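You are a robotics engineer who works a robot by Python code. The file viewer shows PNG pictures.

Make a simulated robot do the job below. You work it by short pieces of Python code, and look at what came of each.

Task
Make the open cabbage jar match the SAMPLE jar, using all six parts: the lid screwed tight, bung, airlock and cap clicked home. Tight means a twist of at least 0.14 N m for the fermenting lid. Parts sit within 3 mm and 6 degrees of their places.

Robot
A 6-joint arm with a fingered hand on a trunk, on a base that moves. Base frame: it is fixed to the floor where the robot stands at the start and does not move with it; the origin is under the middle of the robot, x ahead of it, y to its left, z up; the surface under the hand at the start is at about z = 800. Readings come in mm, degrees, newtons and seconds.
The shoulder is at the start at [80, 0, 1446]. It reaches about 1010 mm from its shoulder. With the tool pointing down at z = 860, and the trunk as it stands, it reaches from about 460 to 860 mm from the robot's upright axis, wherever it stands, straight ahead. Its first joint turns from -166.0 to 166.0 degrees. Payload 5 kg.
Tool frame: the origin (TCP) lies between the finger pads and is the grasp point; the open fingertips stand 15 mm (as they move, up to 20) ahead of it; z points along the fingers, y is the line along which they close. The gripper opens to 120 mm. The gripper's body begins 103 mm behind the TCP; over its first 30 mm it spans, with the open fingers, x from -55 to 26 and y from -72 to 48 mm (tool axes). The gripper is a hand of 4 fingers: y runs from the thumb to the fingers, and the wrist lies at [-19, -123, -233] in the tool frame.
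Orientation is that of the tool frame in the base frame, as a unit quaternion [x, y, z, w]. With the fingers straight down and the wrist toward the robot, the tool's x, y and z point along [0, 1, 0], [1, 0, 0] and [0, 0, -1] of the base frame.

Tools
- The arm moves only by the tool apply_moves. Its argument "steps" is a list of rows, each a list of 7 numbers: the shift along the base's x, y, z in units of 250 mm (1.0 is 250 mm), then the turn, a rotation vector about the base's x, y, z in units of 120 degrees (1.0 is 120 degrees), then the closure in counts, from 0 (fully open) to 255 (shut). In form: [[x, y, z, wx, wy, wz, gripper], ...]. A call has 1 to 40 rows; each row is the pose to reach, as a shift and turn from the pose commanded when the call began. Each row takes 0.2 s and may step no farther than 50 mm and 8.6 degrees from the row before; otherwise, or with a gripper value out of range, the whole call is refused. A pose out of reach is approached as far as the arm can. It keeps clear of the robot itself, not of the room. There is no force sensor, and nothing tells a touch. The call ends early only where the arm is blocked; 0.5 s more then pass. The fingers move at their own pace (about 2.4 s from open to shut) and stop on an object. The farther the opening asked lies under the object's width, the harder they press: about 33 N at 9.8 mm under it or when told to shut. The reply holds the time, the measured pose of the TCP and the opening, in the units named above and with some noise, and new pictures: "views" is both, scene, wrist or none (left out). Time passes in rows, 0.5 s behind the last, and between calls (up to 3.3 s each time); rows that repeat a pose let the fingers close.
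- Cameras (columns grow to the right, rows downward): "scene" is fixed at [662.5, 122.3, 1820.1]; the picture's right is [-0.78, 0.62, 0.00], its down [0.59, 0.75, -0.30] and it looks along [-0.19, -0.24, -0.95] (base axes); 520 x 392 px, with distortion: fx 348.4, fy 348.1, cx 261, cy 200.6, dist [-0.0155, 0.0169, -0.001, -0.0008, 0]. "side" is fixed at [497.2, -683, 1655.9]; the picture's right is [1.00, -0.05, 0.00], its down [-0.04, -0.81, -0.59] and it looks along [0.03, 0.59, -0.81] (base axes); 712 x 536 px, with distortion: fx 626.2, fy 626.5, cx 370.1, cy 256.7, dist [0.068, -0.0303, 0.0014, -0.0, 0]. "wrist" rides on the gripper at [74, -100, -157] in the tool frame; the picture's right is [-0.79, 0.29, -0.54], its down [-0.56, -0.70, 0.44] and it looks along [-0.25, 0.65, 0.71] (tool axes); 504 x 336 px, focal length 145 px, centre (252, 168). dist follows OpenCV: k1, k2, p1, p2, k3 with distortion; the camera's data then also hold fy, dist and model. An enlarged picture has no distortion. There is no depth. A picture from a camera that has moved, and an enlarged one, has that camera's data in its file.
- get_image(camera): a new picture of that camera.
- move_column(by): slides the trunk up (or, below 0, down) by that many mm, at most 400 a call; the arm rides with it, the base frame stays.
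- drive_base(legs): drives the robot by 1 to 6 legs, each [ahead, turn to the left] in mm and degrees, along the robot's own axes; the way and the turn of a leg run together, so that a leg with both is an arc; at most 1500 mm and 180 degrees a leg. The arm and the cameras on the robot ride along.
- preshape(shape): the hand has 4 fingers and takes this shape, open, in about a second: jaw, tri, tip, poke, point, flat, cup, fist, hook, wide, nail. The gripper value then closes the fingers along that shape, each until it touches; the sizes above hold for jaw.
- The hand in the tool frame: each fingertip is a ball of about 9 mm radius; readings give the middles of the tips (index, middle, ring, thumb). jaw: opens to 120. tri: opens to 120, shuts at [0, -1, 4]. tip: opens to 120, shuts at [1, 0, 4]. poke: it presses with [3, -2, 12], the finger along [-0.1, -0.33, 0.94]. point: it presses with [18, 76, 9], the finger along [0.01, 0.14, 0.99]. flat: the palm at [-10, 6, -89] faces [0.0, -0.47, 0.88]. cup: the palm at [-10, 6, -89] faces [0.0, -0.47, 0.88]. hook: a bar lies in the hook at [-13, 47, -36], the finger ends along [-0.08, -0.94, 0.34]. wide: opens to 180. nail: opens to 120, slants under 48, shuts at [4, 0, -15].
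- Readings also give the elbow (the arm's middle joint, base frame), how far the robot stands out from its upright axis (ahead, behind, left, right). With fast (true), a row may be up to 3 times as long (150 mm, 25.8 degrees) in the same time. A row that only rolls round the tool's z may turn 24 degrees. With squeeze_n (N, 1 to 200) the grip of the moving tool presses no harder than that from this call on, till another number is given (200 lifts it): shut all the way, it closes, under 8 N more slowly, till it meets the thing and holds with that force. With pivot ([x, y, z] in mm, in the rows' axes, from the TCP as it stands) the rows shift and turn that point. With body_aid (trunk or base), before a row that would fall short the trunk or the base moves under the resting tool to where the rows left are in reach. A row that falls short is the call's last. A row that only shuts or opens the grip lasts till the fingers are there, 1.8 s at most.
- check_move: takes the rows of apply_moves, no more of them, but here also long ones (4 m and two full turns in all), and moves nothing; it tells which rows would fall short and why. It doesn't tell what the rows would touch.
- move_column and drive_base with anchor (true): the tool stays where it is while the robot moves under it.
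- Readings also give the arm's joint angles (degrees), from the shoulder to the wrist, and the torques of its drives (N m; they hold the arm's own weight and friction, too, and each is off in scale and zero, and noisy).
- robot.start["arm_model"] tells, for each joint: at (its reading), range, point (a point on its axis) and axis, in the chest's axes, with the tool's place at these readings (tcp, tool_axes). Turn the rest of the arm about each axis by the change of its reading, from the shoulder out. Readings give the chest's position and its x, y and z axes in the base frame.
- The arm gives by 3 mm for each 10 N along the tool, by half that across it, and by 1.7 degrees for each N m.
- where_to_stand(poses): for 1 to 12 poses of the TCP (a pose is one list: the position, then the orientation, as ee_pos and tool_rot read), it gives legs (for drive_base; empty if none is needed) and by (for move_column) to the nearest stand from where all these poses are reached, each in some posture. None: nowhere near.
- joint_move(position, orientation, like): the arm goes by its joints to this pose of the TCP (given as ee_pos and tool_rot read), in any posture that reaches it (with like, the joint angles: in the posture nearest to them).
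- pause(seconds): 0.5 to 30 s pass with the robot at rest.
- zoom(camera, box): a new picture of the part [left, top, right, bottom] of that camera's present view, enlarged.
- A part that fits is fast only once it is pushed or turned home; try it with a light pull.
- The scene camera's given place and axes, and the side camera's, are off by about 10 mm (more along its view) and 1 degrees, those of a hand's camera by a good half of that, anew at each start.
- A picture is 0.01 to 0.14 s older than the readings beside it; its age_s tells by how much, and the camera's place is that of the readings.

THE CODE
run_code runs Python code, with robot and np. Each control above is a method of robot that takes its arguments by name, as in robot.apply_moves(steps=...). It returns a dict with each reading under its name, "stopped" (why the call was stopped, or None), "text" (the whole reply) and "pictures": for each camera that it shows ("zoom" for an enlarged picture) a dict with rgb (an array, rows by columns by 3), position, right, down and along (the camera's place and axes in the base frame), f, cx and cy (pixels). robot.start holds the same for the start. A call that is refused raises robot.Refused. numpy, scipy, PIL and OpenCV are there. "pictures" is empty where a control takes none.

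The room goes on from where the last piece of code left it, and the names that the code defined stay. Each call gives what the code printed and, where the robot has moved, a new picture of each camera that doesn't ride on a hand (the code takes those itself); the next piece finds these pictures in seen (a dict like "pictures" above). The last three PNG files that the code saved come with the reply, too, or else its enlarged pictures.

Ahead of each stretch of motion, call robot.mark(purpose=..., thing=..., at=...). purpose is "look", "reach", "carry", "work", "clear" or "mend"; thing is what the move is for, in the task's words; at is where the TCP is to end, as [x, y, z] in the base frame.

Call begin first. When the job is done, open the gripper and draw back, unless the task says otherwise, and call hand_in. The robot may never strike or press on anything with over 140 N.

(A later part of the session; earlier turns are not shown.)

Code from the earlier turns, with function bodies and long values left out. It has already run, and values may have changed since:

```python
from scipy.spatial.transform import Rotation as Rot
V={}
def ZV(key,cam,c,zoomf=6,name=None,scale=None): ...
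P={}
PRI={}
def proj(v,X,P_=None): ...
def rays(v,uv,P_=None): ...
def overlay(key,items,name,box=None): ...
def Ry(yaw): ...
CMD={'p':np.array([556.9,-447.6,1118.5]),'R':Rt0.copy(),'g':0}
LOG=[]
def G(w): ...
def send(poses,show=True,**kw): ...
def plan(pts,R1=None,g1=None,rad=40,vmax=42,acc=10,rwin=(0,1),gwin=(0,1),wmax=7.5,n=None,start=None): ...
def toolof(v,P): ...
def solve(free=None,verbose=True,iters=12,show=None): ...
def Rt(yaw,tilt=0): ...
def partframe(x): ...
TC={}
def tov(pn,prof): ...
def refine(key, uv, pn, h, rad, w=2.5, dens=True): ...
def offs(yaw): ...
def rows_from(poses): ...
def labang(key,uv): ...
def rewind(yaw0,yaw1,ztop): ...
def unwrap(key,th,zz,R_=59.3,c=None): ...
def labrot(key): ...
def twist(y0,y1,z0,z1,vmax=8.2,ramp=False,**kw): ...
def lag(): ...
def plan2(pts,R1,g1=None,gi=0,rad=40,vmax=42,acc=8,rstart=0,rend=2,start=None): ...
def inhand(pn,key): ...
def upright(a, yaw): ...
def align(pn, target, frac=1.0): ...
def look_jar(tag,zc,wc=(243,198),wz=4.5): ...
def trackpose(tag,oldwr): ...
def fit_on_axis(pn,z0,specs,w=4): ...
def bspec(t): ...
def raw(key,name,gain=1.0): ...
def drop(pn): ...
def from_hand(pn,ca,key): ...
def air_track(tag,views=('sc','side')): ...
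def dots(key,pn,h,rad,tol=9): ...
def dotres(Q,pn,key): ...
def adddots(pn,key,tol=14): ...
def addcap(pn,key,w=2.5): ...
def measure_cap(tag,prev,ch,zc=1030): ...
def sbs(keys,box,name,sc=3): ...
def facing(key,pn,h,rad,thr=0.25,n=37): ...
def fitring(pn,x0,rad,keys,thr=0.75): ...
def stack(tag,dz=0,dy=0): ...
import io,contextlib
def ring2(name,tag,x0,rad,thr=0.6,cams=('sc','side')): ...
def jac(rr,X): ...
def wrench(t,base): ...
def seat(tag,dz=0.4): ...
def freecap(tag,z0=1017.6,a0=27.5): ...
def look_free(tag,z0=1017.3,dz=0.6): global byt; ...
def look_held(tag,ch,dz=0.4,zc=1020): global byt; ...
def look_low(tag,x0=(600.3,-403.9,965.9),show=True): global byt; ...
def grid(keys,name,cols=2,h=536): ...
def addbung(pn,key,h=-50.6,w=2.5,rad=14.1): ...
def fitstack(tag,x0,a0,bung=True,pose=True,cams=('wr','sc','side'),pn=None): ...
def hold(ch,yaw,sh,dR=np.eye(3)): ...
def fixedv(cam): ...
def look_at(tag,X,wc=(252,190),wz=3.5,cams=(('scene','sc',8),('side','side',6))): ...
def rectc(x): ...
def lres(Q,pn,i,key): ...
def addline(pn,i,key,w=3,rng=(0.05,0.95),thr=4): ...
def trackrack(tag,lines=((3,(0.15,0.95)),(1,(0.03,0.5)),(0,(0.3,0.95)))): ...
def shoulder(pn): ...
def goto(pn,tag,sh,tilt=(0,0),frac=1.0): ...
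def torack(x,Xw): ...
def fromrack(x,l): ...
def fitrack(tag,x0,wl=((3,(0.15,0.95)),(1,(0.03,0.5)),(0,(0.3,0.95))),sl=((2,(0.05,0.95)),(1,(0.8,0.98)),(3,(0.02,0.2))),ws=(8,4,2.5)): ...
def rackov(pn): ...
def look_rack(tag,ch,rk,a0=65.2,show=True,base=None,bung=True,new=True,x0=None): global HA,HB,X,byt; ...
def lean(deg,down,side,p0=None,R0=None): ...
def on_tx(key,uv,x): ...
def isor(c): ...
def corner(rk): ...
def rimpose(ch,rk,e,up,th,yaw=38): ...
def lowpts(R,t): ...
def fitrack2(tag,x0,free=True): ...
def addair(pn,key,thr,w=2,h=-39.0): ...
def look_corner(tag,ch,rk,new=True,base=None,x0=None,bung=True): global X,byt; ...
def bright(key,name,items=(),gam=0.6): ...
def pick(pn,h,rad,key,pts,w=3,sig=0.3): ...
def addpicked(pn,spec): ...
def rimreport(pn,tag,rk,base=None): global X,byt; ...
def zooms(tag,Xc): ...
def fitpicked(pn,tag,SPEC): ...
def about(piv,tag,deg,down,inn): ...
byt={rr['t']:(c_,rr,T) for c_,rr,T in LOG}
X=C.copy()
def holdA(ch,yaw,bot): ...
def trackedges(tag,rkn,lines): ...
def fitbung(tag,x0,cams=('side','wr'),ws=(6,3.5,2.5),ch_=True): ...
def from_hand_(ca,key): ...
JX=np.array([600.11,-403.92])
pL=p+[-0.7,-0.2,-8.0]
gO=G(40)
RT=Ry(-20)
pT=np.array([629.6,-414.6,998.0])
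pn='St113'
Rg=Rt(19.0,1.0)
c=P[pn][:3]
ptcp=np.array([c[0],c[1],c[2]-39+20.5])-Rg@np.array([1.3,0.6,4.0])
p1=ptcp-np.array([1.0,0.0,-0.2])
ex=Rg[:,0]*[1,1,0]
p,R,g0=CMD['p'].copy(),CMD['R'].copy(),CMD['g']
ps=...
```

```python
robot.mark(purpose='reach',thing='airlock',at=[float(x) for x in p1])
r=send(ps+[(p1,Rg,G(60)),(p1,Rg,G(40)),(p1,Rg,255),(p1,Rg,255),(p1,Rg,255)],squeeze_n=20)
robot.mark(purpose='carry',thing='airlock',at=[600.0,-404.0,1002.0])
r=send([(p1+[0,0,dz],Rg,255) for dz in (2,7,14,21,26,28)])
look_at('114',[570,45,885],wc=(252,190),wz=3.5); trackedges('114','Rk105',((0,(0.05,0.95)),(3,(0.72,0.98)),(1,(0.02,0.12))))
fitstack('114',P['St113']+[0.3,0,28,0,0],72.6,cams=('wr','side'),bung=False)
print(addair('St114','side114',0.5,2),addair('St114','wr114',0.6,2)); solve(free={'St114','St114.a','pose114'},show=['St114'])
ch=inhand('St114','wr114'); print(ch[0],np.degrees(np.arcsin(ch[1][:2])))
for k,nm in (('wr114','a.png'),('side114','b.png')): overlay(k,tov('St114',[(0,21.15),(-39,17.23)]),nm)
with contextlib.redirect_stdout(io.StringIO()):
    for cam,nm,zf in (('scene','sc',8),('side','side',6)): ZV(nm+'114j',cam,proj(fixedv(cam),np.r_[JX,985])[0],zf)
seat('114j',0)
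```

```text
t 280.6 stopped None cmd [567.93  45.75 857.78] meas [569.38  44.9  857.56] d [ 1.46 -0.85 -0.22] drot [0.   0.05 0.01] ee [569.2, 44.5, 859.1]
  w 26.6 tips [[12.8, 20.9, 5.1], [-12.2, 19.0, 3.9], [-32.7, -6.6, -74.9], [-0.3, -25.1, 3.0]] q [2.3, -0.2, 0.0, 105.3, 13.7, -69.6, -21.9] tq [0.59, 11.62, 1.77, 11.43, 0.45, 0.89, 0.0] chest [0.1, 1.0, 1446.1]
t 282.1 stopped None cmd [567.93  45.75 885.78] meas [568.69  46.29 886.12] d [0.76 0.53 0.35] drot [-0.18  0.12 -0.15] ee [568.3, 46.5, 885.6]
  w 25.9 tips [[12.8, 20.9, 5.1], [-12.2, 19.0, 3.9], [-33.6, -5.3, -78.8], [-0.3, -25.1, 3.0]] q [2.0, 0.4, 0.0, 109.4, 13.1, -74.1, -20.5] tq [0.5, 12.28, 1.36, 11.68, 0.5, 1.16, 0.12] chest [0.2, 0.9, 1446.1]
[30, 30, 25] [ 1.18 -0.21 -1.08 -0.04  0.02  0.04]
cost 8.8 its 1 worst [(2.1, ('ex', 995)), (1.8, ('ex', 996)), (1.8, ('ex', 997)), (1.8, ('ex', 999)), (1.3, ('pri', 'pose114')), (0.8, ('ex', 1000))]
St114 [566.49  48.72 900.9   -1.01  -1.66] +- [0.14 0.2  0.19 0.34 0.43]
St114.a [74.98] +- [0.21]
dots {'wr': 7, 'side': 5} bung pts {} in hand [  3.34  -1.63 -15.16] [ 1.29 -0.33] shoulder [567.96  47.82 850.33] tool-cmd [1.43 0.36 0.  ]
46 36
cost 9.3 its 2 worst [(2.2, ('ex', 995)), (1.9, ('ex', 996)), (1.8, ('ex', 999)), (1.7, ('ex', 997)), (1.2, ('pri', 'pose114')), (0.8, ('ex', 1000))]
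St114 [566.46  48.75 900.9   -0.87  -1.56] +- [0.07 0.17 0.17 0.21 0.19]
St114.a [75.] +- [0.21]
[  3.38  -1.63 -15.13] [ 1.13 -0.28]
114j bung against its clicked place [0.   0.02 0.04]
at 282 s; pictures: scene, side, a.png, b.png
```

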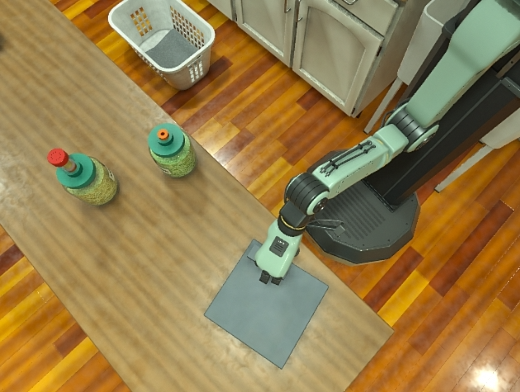

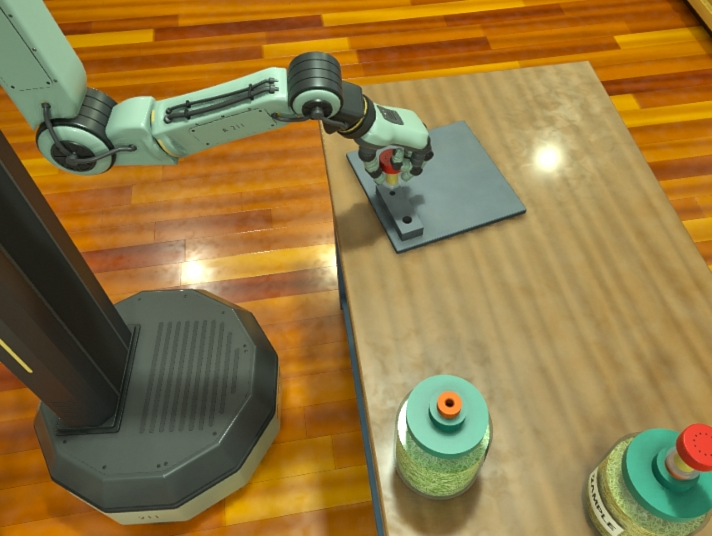

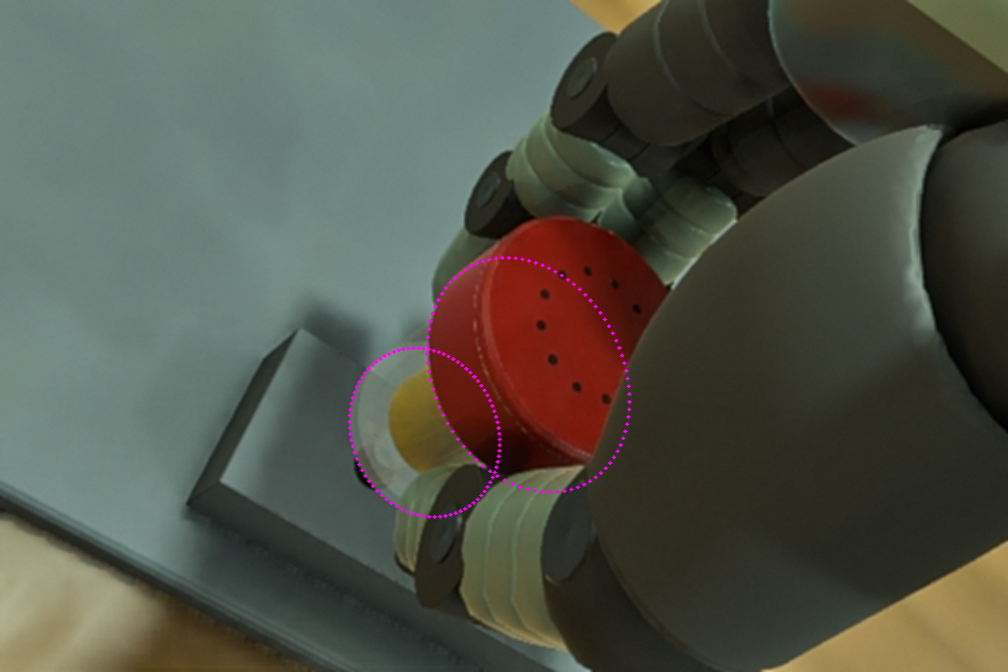

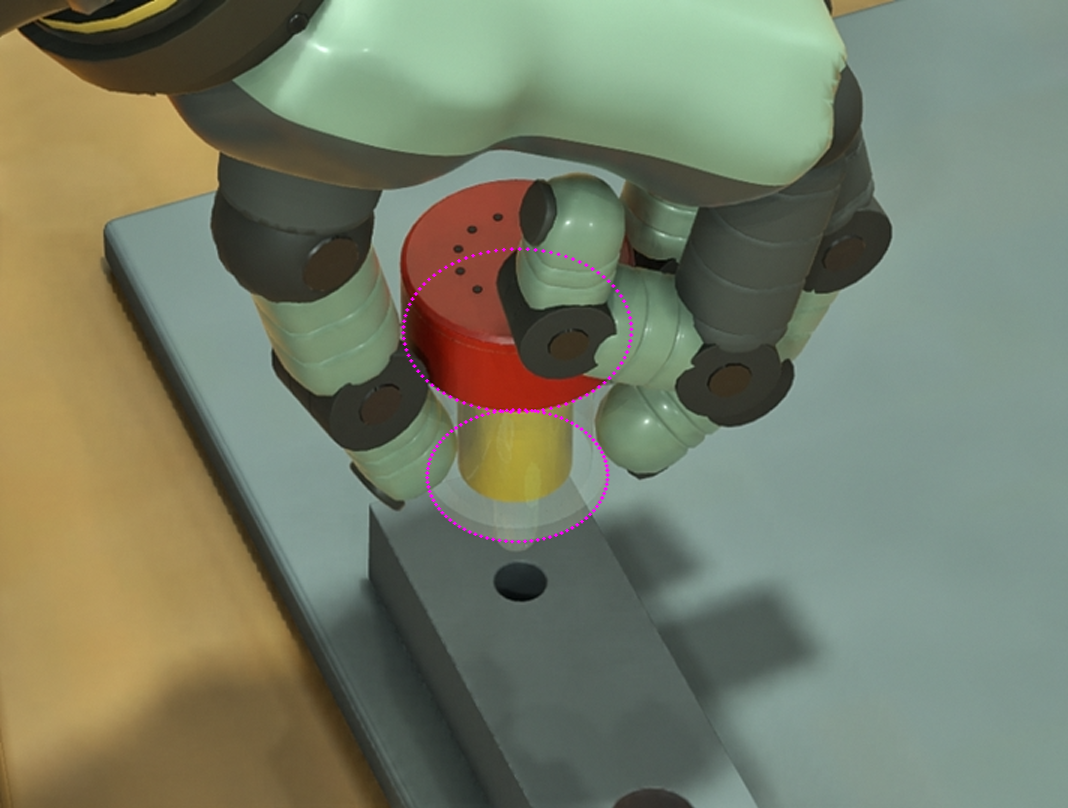

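```python
p1,R1=holdA(ch,-20,np.r_[JX,999.0]); p1=p1-np.array([1.1,0.2,-0.8]); p=CMD['p'].copy()
robot.mark(purpose='carry',thing='airlock',at=[float(x) for x in p1-[0,0,21]])
ps=plan2([[572,20,905],[588,-140,985],[598,-300,1043],[p1[0],p1[1],1043],p1],R1,rad=45,vmax=42,acc=7,rstart=1,rend=3)
for q in ps: print(q[0])
r=send(ps)
def look_air(tag,ch,zc=1015,a0=36.0,x0=None):
    global byt,X
    with contextlib.redirect_stdout(io.StringIO()): look_jar(tag,zc,wc=(250,192),wz=3.5); trackpose(tag,'wr38')
    with contextlib.redirect_stdout(io.StringIO()): pn=fitstack(tag,from_hand_(ch,'wr'+tag) if x0 is None else x0,a0,cams=('wr','sc'),bung=False)
    n=[addair(pn,'sc'+tag,0.6,2),addair(pn,'wr'+tag,0.7,2)]; solve(free={pn,pn+'.a','pose'+tag},show=[pn])
    Rp,cc=partframe(P[pn]); c=inhand(pn,'wr'+tag); print(n,'bottom minus home',cc-39*Rp[:,2]-np.r_[JX,977.45],'tip xy',(cc-57*Rp[:,2])[:2]-JX,'in hand',c[0],np.degrees(np.arcsin(c[1][:2])),'tool-cmd',toolof(V['wr'+tag],P)[1]-CMD['p'])
    seat(tag,0); byt={rr['t']:(c_,rr,T) for c_,rr,T in LOG}; X=np.r_[JX,977.]
    for k,nm in (('wr'+tag,'a.png'),('sc'+tag,'b.png')): overlay(k,tov(pn,[(0,21.15),(-39,17.23)]),nm)
    return c
ch=look_air('115',ch)
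```

```text
[568.36  43.   887.8 ]
[569.59  34.61 893.68]
[571.51  20.21 902.92]
[573.96  -0.56 914.87]
[576.8  -27.99 928.99]
[580.17 -61.72 945.86]
[583.88 -98.81 964.41]
[ 587.32 -136.39  982.02]
[ 590.17 -174.91  997.61]
[ 592.62 -213.98 1011.82]
[ 595.07 -253.07 1025.99]
[ 597.18 -292.94 1037.69]
[ 598.35 -330.42 1042.59]
[ 598.81 -361.39 1043.  ]
[ 599.12 -385.39 1041.27]
[ 599.33 -401.38 1035.3 ]
[ 599.41 -407.15 1027.01]
[ 599.42 -407.54 1023.6 ]
t 286.2 stopped None cmd [ 599.42 -407.54 1023.6 ] meas [ 600.55 -405.77 1022.93] d [ 1.13  1.78 -0.67] drot [0.1  0.05 0.4 ] ee [600.0, -406.8, 1024.6]
  w 24.9 tips [[10.7, 20.3, 5.8], [-12.2, 19.0, 3.9], [-33.6, -5.3, -78.8], [-0.3, -25.1, 3.0]] q [44.4, 31.1, 0.0, 89.5, 15.4, -87.0, -20.4] tq [0.86, 25.12, 1.83, 10.6, 0.58, 1.2, -0.05] chest [0.1, 0.8, 1446.1]
cost 5.2 its 2 worst [(2.0, ('ex', 1007)), (1.2, ('ex', 1013)), (1.0, ('pri', 'pose115')), (1.0, ('ex', 1010)), (0.9, ('ex', 1012)), (0.9, ('ex', 1014))]
St115 [ 600.96 -403.39 1037.23   -0.16    1.7 ] +- [0.07 0.25 0.37 0.16 0.2 ]
St115.a [36.16] +- [0.13]
[34, 23] bottom minus home [-0.31  0.42 20.8 ] tip xy [-0.84  0.36] in hand [  3.36  -0.61 -14.05] [1.9  1.26] tool-cmd [ 1.02  1.08 -0.49]
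115 bung against its clicked place [ 0.02  0.   -0.  ]
at 286 s; pictures: scene, side, a.png, b.png
```

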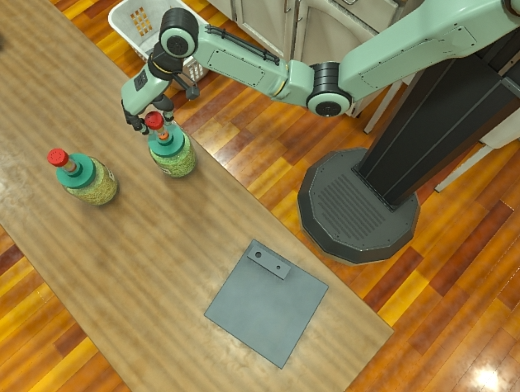

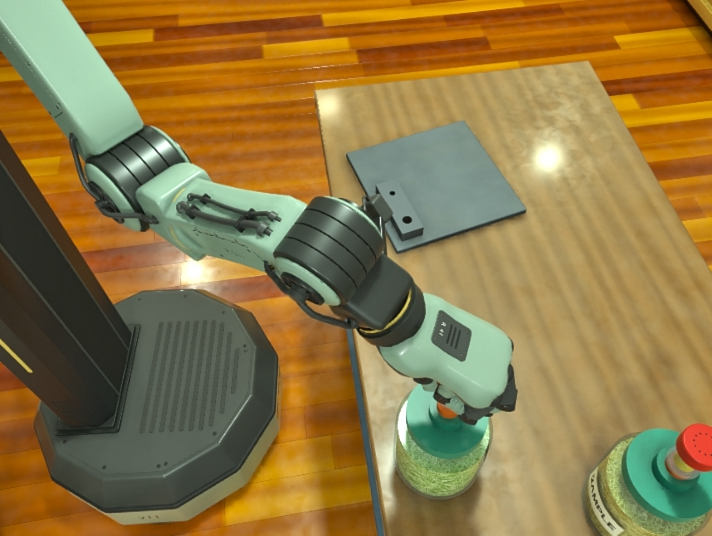

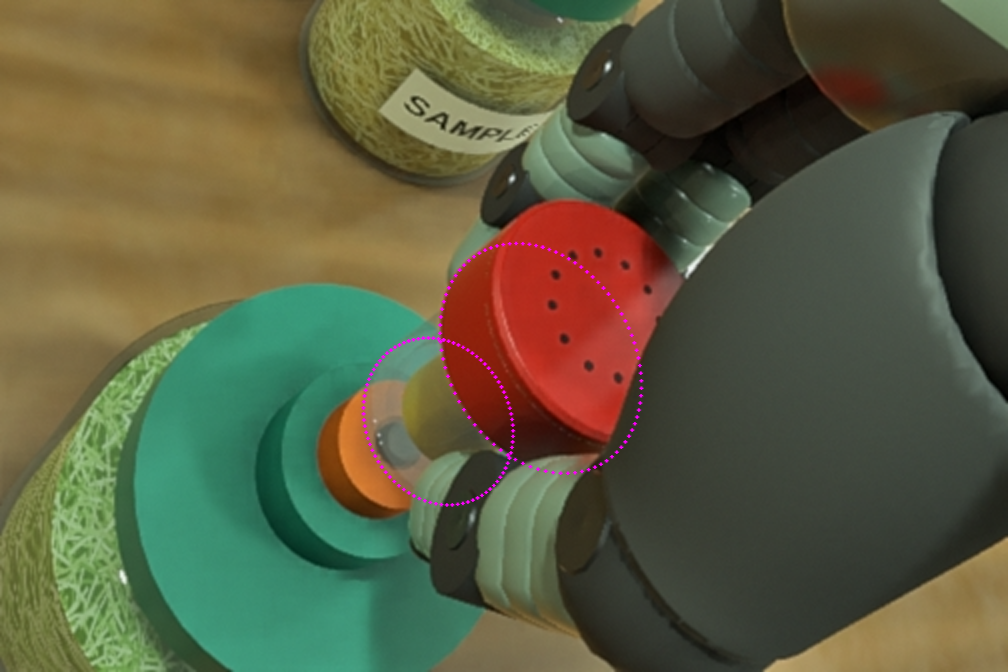

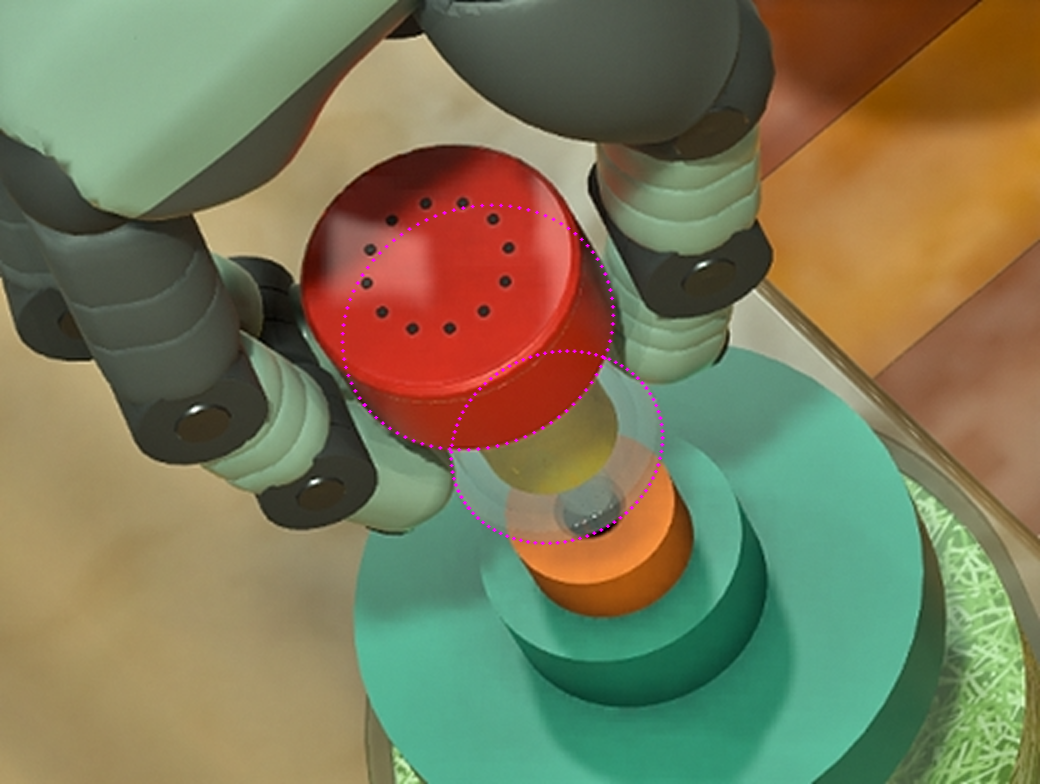

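```python
def goA(pn,tag,bot,frac=1.0):
    x=P[pn]; dR=Rot.from_rotvec(np.radians([-x[3]*frac,-x[4]*frac,0])).as_matrix(); Rp,cc=partframe(x); s=cc-39*Rp[:,2]; t=toolof(V['wr'+tag],P)[1]
    return CMD['p']+(np.array(bot)-s)+(dR-np.eye(3))@(t-s),dR@CMD['R']
p1,R1=goA('St115','115',np.r_[JX,977.45+1.8],0.9); p=CMD['p'].copy(); print(p1-p)
ps=[(np.r_[p1[:2],p[2]-0.8],R1,255)]+plan([p1],acc=3,vmax=6,start=(np.r_[p1[:2],p[2]-0.8],R1,255))
r=send(ps)
ch=look_air('116',ch)
print('load',wrench(LOG[-1][1]['t'],[286.2])[0])
```

```text
[ -0.36  -0.48 -19.  ]
t 287.9 stopped None cmd [ 599.06 -408.02 1004.61] meas [ 600.16 -408.4  1004.53] d [ 1.1  -0.38 -0.08] drot [ 0.15  0.25 -0.15] ee [600.2, -408.2, 1004.5]
  w 25.0 tips [[10.7, 20.3, 5.8], [-12.2, 19.0, 3.9], [-33.6, -5.3, -78.8], [-0.3, -25.1, 3.0]] q [44.9, 29.4, 0.0, 88.5, 16.4, -83.4, -20.8] tq [0.74, 23.71, 1.27, 10.64, 0.44, 1.15, -0.02] chest [0.2, 0.8, 1446.1]
cost 4.2 its 2 worst [(1.4, ('ex', 1019)), (1.1, ('pri', 'pose116')), (1.1, ('ex', 1023)), (1.1, ('ex', 1024)), (0.9, ('ex', 1026)), (0.7, ('ex', 1021))]
St116 [ 599.97 -404.76 1018.49    0.67    0.19] +- [0.07 0.22 0.33 0.16 0.2 ]
St116.a [35.6] +- [0.14]
[39, 33] bottom minus home [-0.27 -0.39  2.05] tip xy [-0.33 -0.18] in hand [  3.26  -0.72 -14.27] [1.25 1.3 ] tool-cmd [ 0.82  0.3  -0.46]
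116 bung against its clicked place [-0.   -0.02 -0.02]
load [-0.27  0.28 -1.59 -0.11 -0.16 -0.08]
at 288 s; pictures: scene, side, a.png, b.png
```

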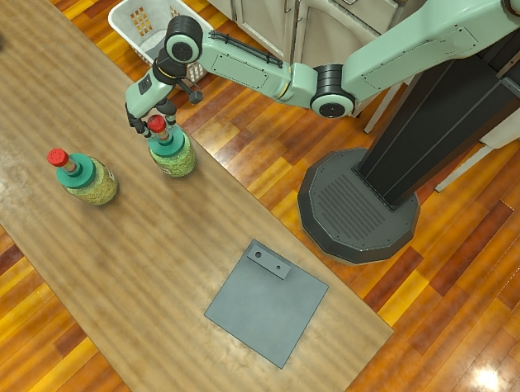

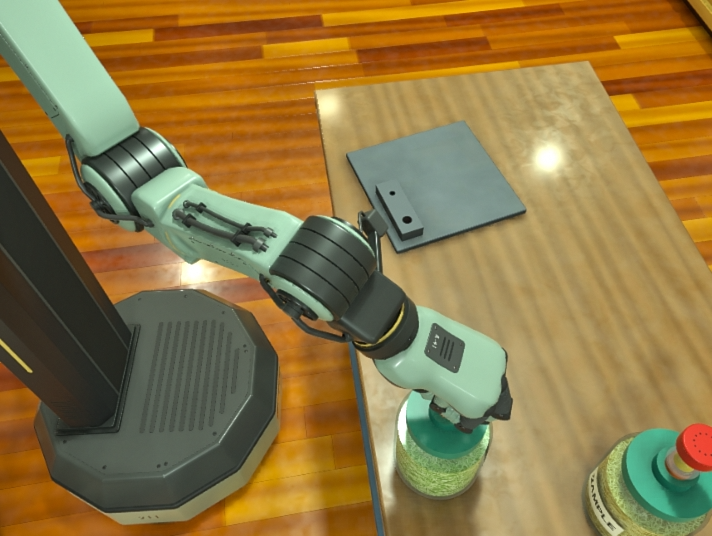

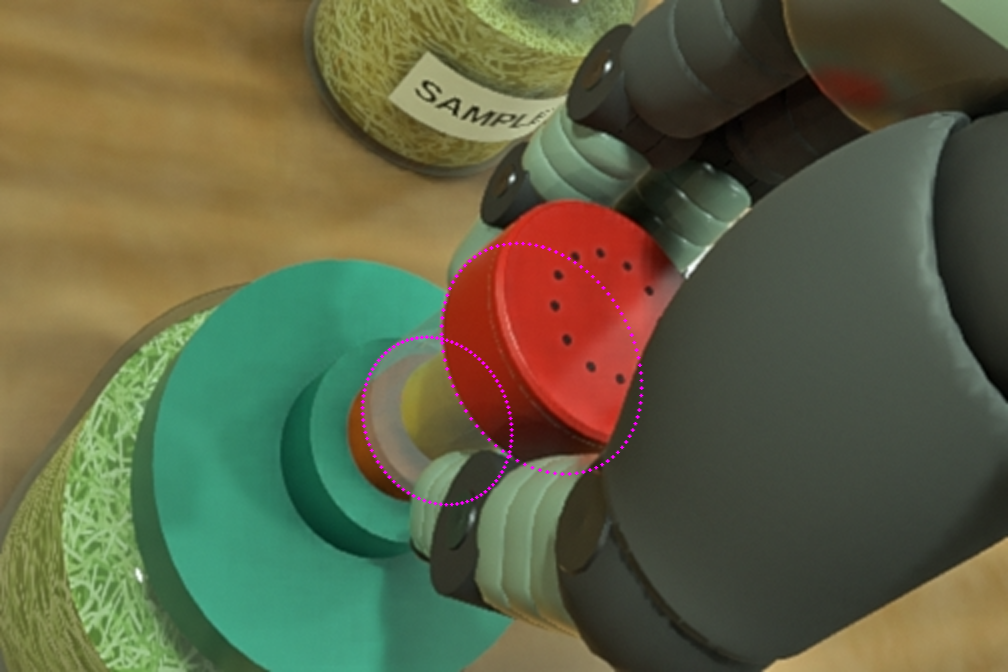

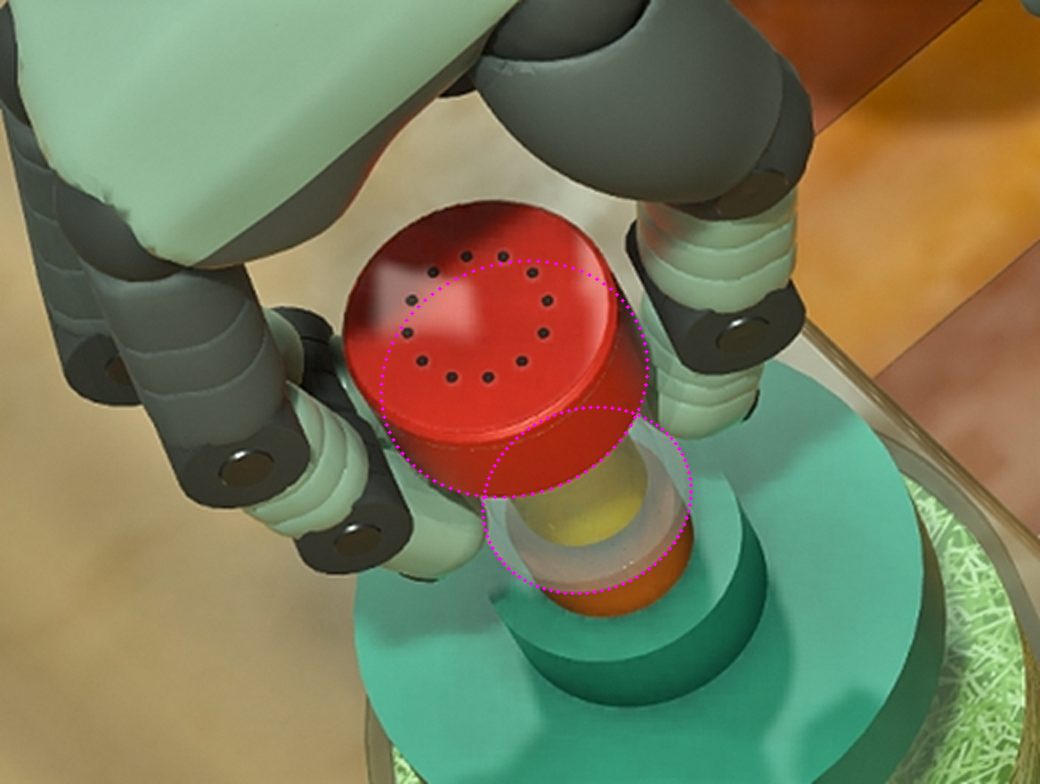

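```python
p,R=CMD['p'].copy(),CMD['R'].copy(); xy=p[:2]+[0.1,0.6]
robot.mark(purpose='work',thing='airlock',at=[float(xy[0]),float(xy[1]),1002.0])
r=send([(np.r_[xy,z],R,255) for z in (1003,1000.5,997.5,995,993.8,993.8)])
ch=look_air('117',ch)
print('load',wrench(LOG[-1][1]['t'],[286.2,287.9])[0])
```

```text
t 289.1 stopped None cmd [ 599.16 -407.42  993.8 ] meas [ 600.   -407.25 1001.09] d [0.84 0.18 7.29] drot [-0.08 -0.17 -0.22] ee [599.8, -407.1, 1000.9]
  w 25.6 tips [[12.0, 20.7, 5.0], [-11.6, 17.6, 4.6], [-33.6, -5.3, -78.8], [-0.3, -24.1, 3.6]] q [44.8, 29.1, 0.0, 88.1, 16.4, -82.4, -21.0] tq [0.88, 16.26, 1.86, 6.33, -0.24, 0.0, -0.18] chest [-2.0, 0.5, 1445.7]
cost 4.1 its 2 worst [(1.7, ('ex', 1031)), (1.0, ('ex', 1034)), (1.0, ('ex', 1036)), (1.0, ('ex', 1035)), (0.9, ('pri', 'pose117')), (0.8, ('ex', 1038))]
St117 [ 600.08 -404.05 1016.35    0.09   -0.15] +- [0.07 0.22 0.33 0.16 0.2 ]
St117.a [35.65] +- [0.14]
[38, 30] bottom minus home [ 0.07 -0.07 -0.1 ] tip xy [ 0.12 -0.04] in hand [  3.63  -0.79 -15.52] [1.58 1.26] tool-cmd [0.92 0.   6.96]
117 bung against its clicked place [-0.07 -0.09 -0.14]
load [ -0.69   0.45 -11.71  -0.1   -0.31  -0.04]
at 289 s; pictures: scene, side, a.png, b.png
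```

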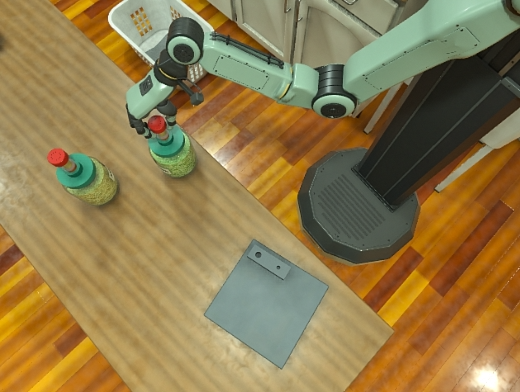

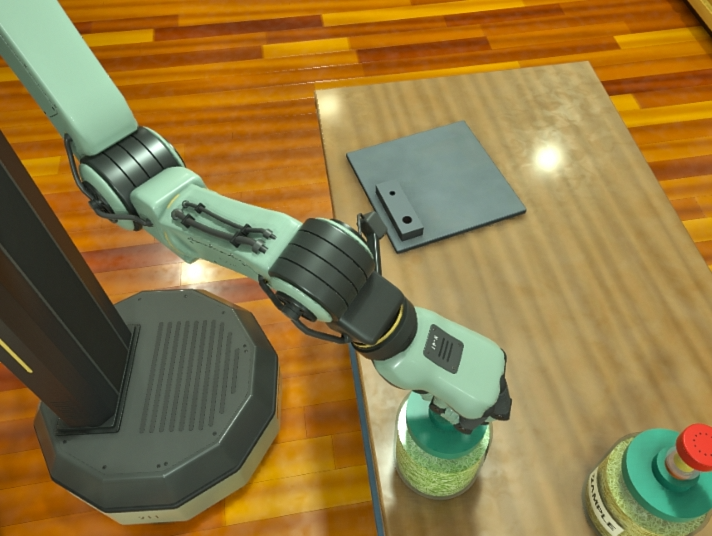

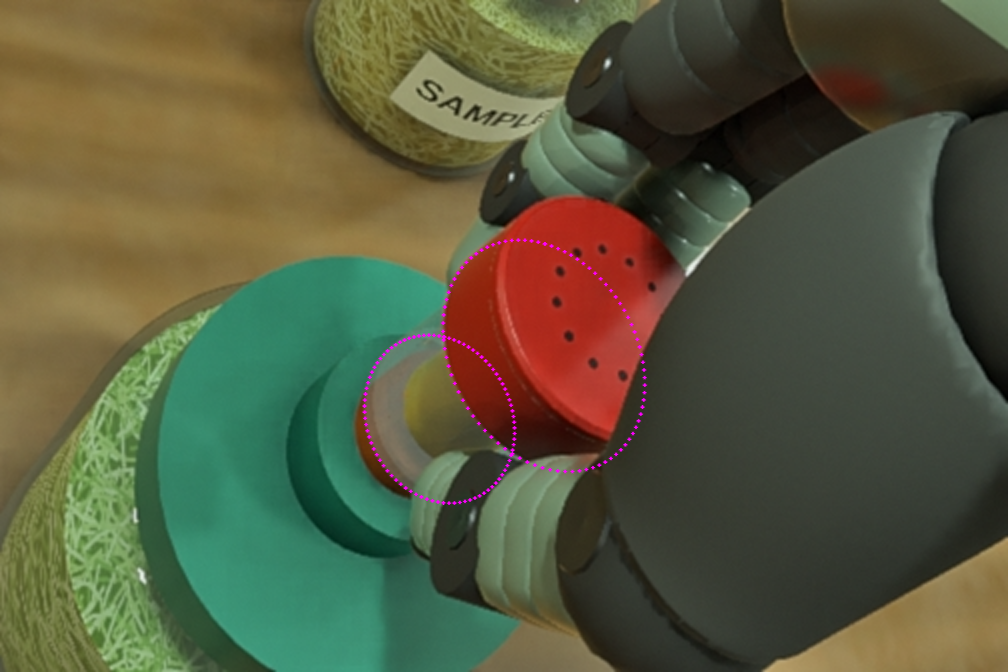

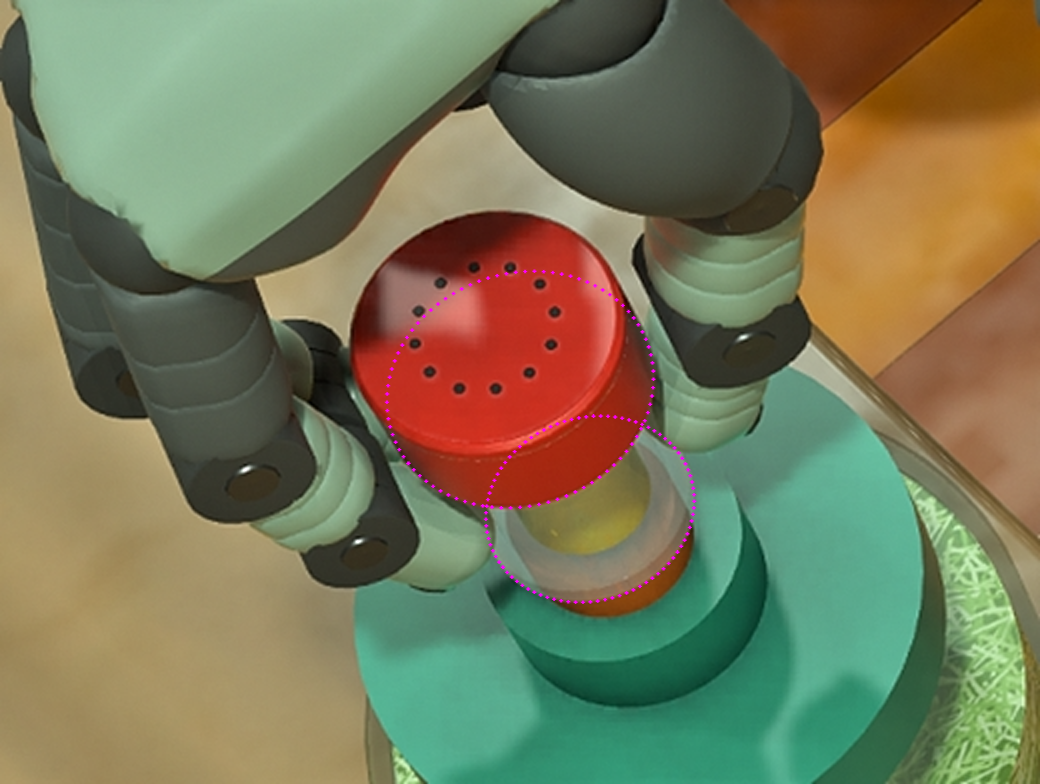

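```python
for t in ('41','57','59','63','86','112','114j','115','116','117'):
    print(t,P['Boss2_'+t][:3],P['Bg2_'+t][:3],[(k[3],len(TC[k][0])) for k in TC if k[0] in('Bg2_'+t,)],[(k[3],len(TC[k][0])) for k in TC if k[0] in('Boss2_'+t,)])
def edgeoff(key,ctr,rad,thr=0.75,w=1.5):
    P['tmp']=np.array([*ctr,0,0.]); C0=facing(key,'tmp',0,rad,thr,73); uv=refine(key,C0,'tmp',0,rad,w=w)
    if len(uv)==0: return None
    o,d=rays(V[key],uv); Xh=o+d*((ctr[2]-o[2])/d[:,2])[:,None]; rr_=np.linalg.norm(Xh[:,:2]-ctr[:2],axis=1)-rad; return len(uv),np.median(rr_).round(3),rr_.std().round(3)
for t in ('34','35j','41','42','57','59','63','86','90','112','114j','115','116','117'):
    print(t,[ (c,edgeoff(c+t,np.array([600.11,-403.92,966.0]),14.1),edgeoff(c+t,np.array([600.1,-403.91,965.6]),22.0,0.6)) for c in ('sc','side')])
sbs(['side116','side117'],(250,330,450,480),'a.png',3); sbs(['sc116','sc117'],(235,250,395,360),'b.png',4)
```

```text
41 [ 600.15 -403.93  965.57] [ 600.15 -403.92  965.98] [('sc41', 24), ('side41', 19)] [('sc41', 30), ('side41', 25)]
57 [ 600.1  -403.92  965.59] [ 600.11 -403.93  965.96] [('sc57', 24), ('side57', 21)] [('sc57', 30), ('side57', 26)]
59 [ 600.11 -403.9   965.59] [ 599.93 -403.51  965.8 ] [('sc59', 24), ('side59', 21)] [('sc59', 30), ('side59', 23)]
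63 [ 600.12 -403.95  965.58] [ 599.94 -403.58  965.81] [('sc63', 24), ('side63', 21)] [('sc63', 30), ('side63', 25)]
86 [ 600.14 -403.87  965.64] [ 599.91 -403.76  965.85] [('sc86', 24), ('side86', 21)] [('sc86', 30), ('side86', 23)]
112 [ 600.11 -403.91  965.67] [ 600.13 -403.93  966.06] [('sc112', 24), ('side112', 21)] [('sc112', 30), ('side112', 19)]
114j [ 600.09 -403.96  965.58] [ 600.1  -403.95  966.02] [('sc114j', 24), ('side114j', 21)] [('sc114j', 30), ('side114j', 27)]
115 [ 600.11 -403.93  965.61] [ 600.14 -403.94  966.  ] [('sc115', 24), ('side115', 21)] [('sc115', 30), ('side115', 22)]
116 [ 600.11 -403.92  965.62] [ 600.12 -403.95  966.  ] [('sc116', 24), ('side116', 11)] [('sc116', 30), ('side116', 21)]
117 [ 600.09 -403.91  965.61] [ 600.03 -404.01  965.87] [('sc117', 24), ('side117', 9)] [('sc117', 30), ('side117', 22)]
34 [('sc', (48, np.float64(-0.009), np.float64(0.034)), (60, np.float64(-0.015), np.float64(0.04))), ('side', (45, np.float64(-0.028), np.float64(0.016)), (43, np.float64(-0.026), np.float64(0.041)))]
35j [('sc', (48, np.float64(-0.009), np.float64(0.037)), (60, np.float64(-0.014), np.float64(0.042))), ('side', (45, np.float64(-0.061), np.float64(0.014)), (57, np.float64(-0.042), np.float64(0.018)))]
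41 [('sc', (48, np.float64(0.015), np.float64(0.028)), (60, np.float64(0.003), np.float64(0.027))), ('side', (39, np.float64(-0.004), np.float64(0.016)), (51, np.float64(0.018), np.float64(0.039)))]
42 [('sc', (48, np.float64(-0.039), np.float64(0.03)), (60, np.float64(-0.033), np.float64(0.029))), ('side', (43, np.float64(-0.003), np.float64(0.042)), (51, np.float64(0.021), np.float64(0.03)))]
57 [('sc', (48, np.float64(0.011), np.float64(0.022)), (60, np.float64(-0.002), np.float64(0.026))), ('side', (45, np.float64(0.031), np.float64(0.014)), (54, np.float64(0.017), np.float64(0.032)))]
59 [('sc', (15, np.float64(0.292), np.float64(0.071)), (60, np.float64(0.016), np.float64(0.031))), ('side', (23, np.float64(-0.139), np.float64(0.058)), (49, np.float64(0.005), np.float64(0.036)))]
63 [('sc', (19, np.float64(0.278), np.float64(0.077)), (60, np.float64(-0.024), np.float64(0.026))), ('side', (29, np.float64(-0.112), np.float64(0.059)), (52, np.float64(0.037), np.float64(0.04)))]
86 [('sc', (48, np.float64(0.227), np.float64(0.088)), (60, np.float64(0.016), np.float64(0.022))), ('side', (44, np.float64(-0.017), np.float64(0.079)), (45, np.float64(-0.051), np.float64(0.04)))]
90 [('sc', (48, np.float64(0.141), np.float64(0.042)), (60, np.float64(0.008), np.float64(0.031))), ('side', (45, np.float64(0.04), np.float64(0.034)), (47, np.float64(0.01), np.float64(0.036)))]
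112 [('sc', (48, np.float64(-0.039), np.float64(0.031)), (60, np.float64(-0.034), np.float64(0.035))), ('side', (45, np.float64(-0.016), np.float64(0.022)), (44, np.float64(-0.022), np.float64(0.037)))]
114j [('sc', (48, np.float64(-0.018), np.float64(0.033)), (60, np.float64(-0.023), np.float64(0.04))), ('side', (45, np.float64(0.013), np.float64(0.017)), (57, np.float64(0.05), np.float64(0.02)))]
115 [('sc', (48, np.float64(-0.019), np.float64(0.027)), (60, np.float64(-0.017), np.float64(0.026))), ('side', (45, np.float64(-0.001), np.float64(0.018)), (49, np.float64(0.003), np.float64(0.042)))]
116 [('sc', (48, np.float64(-0.034), np.float64(0.028)), (60, np.float64(-0.019), np.float64(0.029))), ('side', (23, np.float64(0.012), np.float64(0.027)), (43, np.float64(-0.011), np.float64(0.051)))]
117 [('sc', (48, np.float64(-0.02), np.float64(0.028)), (60, np.float64(-0.012), np.float64(0.027))), ('side', (17, np.float64(0.053), np.float64(0.129)), (44, np.float64(0.0), np.float64(0.051)))]
at 289 s; pictures: a.png, b.png
```

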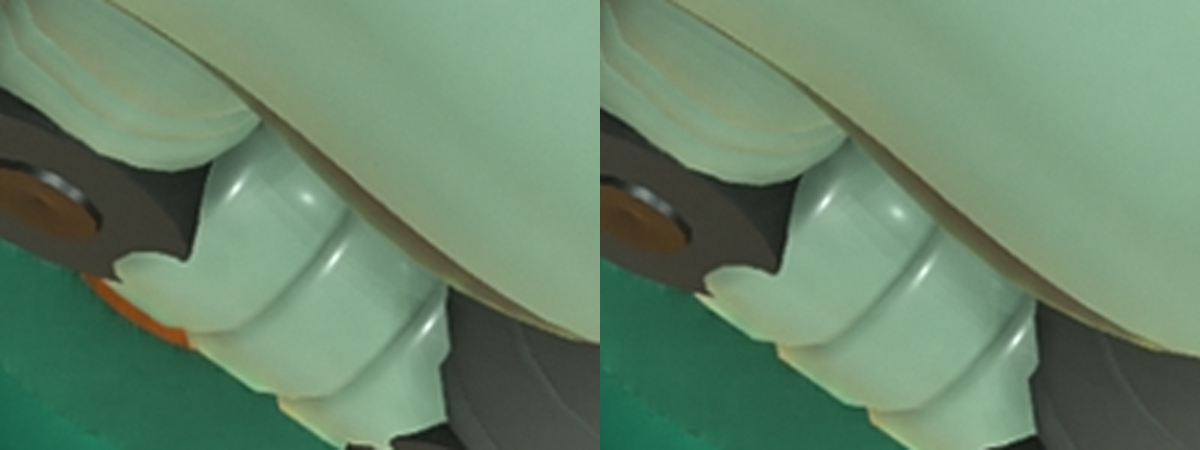

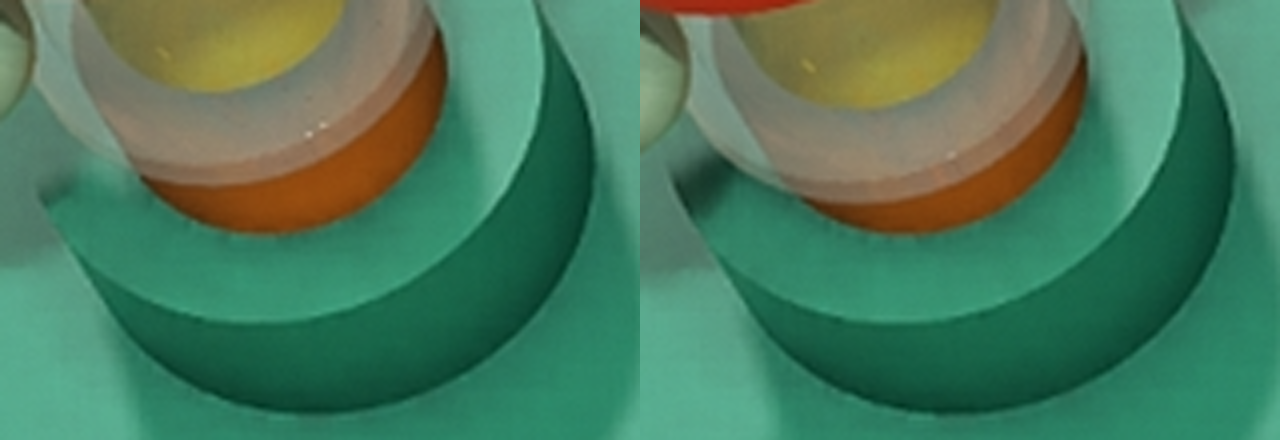

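```python
def capxy(key,z=1034.96):
    P['tmp']=np.array([600.1,-403.92,1016.4,0,0.]); D=dots(key,'tmp',18.56,11,14)
    o,d=rays(V[key],D); Xh=(o+d*((z-o[2])/d[:,2])[:,None])[:,:2]
    A=np.c_[2*Xh,np.ones(len(Xh))]; s=np.linalg.lstsq(A,(Xh**2).sum(1),rcond=None)[0]; return len(D),(s[:2]-JX).round(3),np.sqrt(s[2]+s[0]**2+s[1]**2).round(3)
for t in ('57','59','63','71','84','85','86','117'):
    print(t,capxy('sc'+t),edgeoff('sc'+t,np.array([600.11,-403.92,977.45]),17.23,0.7),edgeoff('sc'+t,np.array([600.11,-403.92,1016.4]),21.15,0.75),edgeoff('sc'+t,np.array([600.1,-403.91,965.6]),22.0,0.6))
for t in ('41','42','43j','50j','54'): print(t,edgeoff('sc'+t,np.array([600.11,-403.92,977.45]),17.23,0.7),edgeoff('sc'+t,np.array([600.1,-403.91,965.6]),22.0,0.6))
```

```text
57 (12, array([-0.1 , -0.04]), np.float64(11.01)) (53, np.float64(-0.09), np.float64(0.051)) (48, np.float64(-0.049), np.float64(0.04)) (60, np.float64(-0.002), np.float64(0.026))
59 (12, array([-0.07,  0.63]), np.float64(11.012)) (27, np.float64(0.327), np.float64(0.054)) (9, np.float64(0.337), np.float64(0.024)) (60, np.float64(0.016), np.float64(0.031))
63 (12, array([-0.18,  0.28]), np.float64(10.992)) (43, np.float64(0.273), np.float64(0.066)) (45, np.float64(0.242), np.float64(0.073)) (60, np.float64(-0.024), np.float64(0.026))
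71 (12, array([0.22, 0.26]), np.float64(11.01)) (51, np.float64(0.233), np.float64(0.067)) (47, np.float64(0.275), np.float64(0.058)) (60, np.float64(-0.022), np.float64(0.026))
84 (12, array([ 0.35, -0.01]), np.float64(10.996)) (53, np.float64(-0.026), np.float64(0.152)) (48, np.float64(-0.015), np.float64(0.143)) (60, np.float64(-0.023), np.float64(0.025))
85 (12, array([-0.13,  0.32]), np.float64(11.01)) (54, np.float64(0.188), np.float64(0.064)) (47, np.float64(0.263), np.float64(0.06)) (60, np.float64(0.021), np.float64(0.023))
86 (12, array([-0.24,  0.16]), np.float64(10.999)) (54, np.float64(0.096), np.float64(0.111)) (48, np.float64(0.114), np.float64(0.102)) (60, np.float64(0.016), np.float64(0.022))
117 (12, array([-0.07, -0.11]), np.float64(10.99)) (54, np.float64(-0.107), np.float64(0.054)) (48, np.float64(-0.128), np.float64(0.042)) (60, np.float64(-0.012), np.float64(0.027))
41 (54, np.float64(-0.06), np.float64(0.049)) (60, np.float64(0.003), np.float64(0.027))
42 (54, np.float64(-0.155), np.float64(0.059)) (60, np.float64(-0.033), np.float64(0.029))
43j (54, np.float64(-0.1), np.float64(0.052)) (60, np.float64(0.017), np.float64(0.021))
50j (53, np.float64(-0.113), np.float64(0.057)) (60, np.float64(-0.012), np.float64(0.023))
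54 (54, np.float64(-0.092), np.float64(0.042)) (60, np.float64(0.023), np.float64(0.026))
at 289 s; pictures: none, as the robot has not moved
```

```python
R=CMD['R'].copy(); xy=CMD['p'][:2].copy()
robot.mark(purpose='work',thing='airlock',at=[float(xy[0]),float(xy[1]),1002.0])
r=send([(np.r_[xy,z],R,255) for z in (996.5,999.5,1001.5,1002.7,1003.3,1003.5)])
ch=look_air('118',ch)
print('load',wrench(LOG[-1][1]['t'],[286.2,287.9])[0])
t='118'; print(t,capxy('sc'+t),edgeoff('sc'+t,np.array([600.11,-403.92,977.45]),17.23,0.7),edgeoff('sc'+t,np.array([600.11,-403.92,966.0]),14.1),edgeoff('sc'+t,np.array([600.1,-403.91,965.6]),22.0,0.6))
```

```text
t 290.8 stopped None cmd [ 599.16 -407.42 1003.5 ] meas [ 599.97 -406.92 1002.88] d [ 0.81  0.51 -0.62] drot [ 0.06  0.19 -0.19] ee [599.8, -407.8, 1002.9]
  w 24.6 tips [[11.0, 20.8, 4.9], [-11.5, 18.8, 5.5], [-33.6, -5.3, -78.8], [0.7, -25.3, 3.2]] q [44.7, 29.3, 0.0, 88.4, 16.2, -83.1, -20.8] tq [-0.83, 24.81, 1.43, 11.45, 1.01, 1.22, 0.12] chest [0.1, -0.2, 1445.5]
cost 3.5 its 2 worst [(1.5, ('ex', 1043)), (1.1, ('ex', 1050)), (1.0, ('pri', 'pose118')), (0.9, ('ex', 1047)), (0.7, ('ex', 1048)), (0.6, ('ex', 1046))]
St118 [ 600.16 -403.97 1016.44   -0.01    0.03] +- [0.07 0.22 0.33 0.16 0.2 ]
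St118.a [35.65] +- [0.14]
[37, 33] bottom minus home [ 0.03 -0.06 -0.01] tip xy [ 0.03 -0.06] in hand [  3.38  -0.94 -14.2 ] [1.76 0.99] tool-cmd [ 1.1   0.28 -1.34]
118 bung against its clicked place [ 0.05 -0.05 -0.08]
load [ 1.14  1.89  1.22 -0.11  0.07 -0.08]
118 (12, array([ 0.06, -0.06]), np.float64(11.001)) (53, np.float64(-0.109), np.float64(0.054)) (48, np.float64(-0.006), np.float64(0.029)) (60, np.float64(-0.009), np.float64(0.025))
at 291 s; pictures: scene, side, a.png, b.png
```

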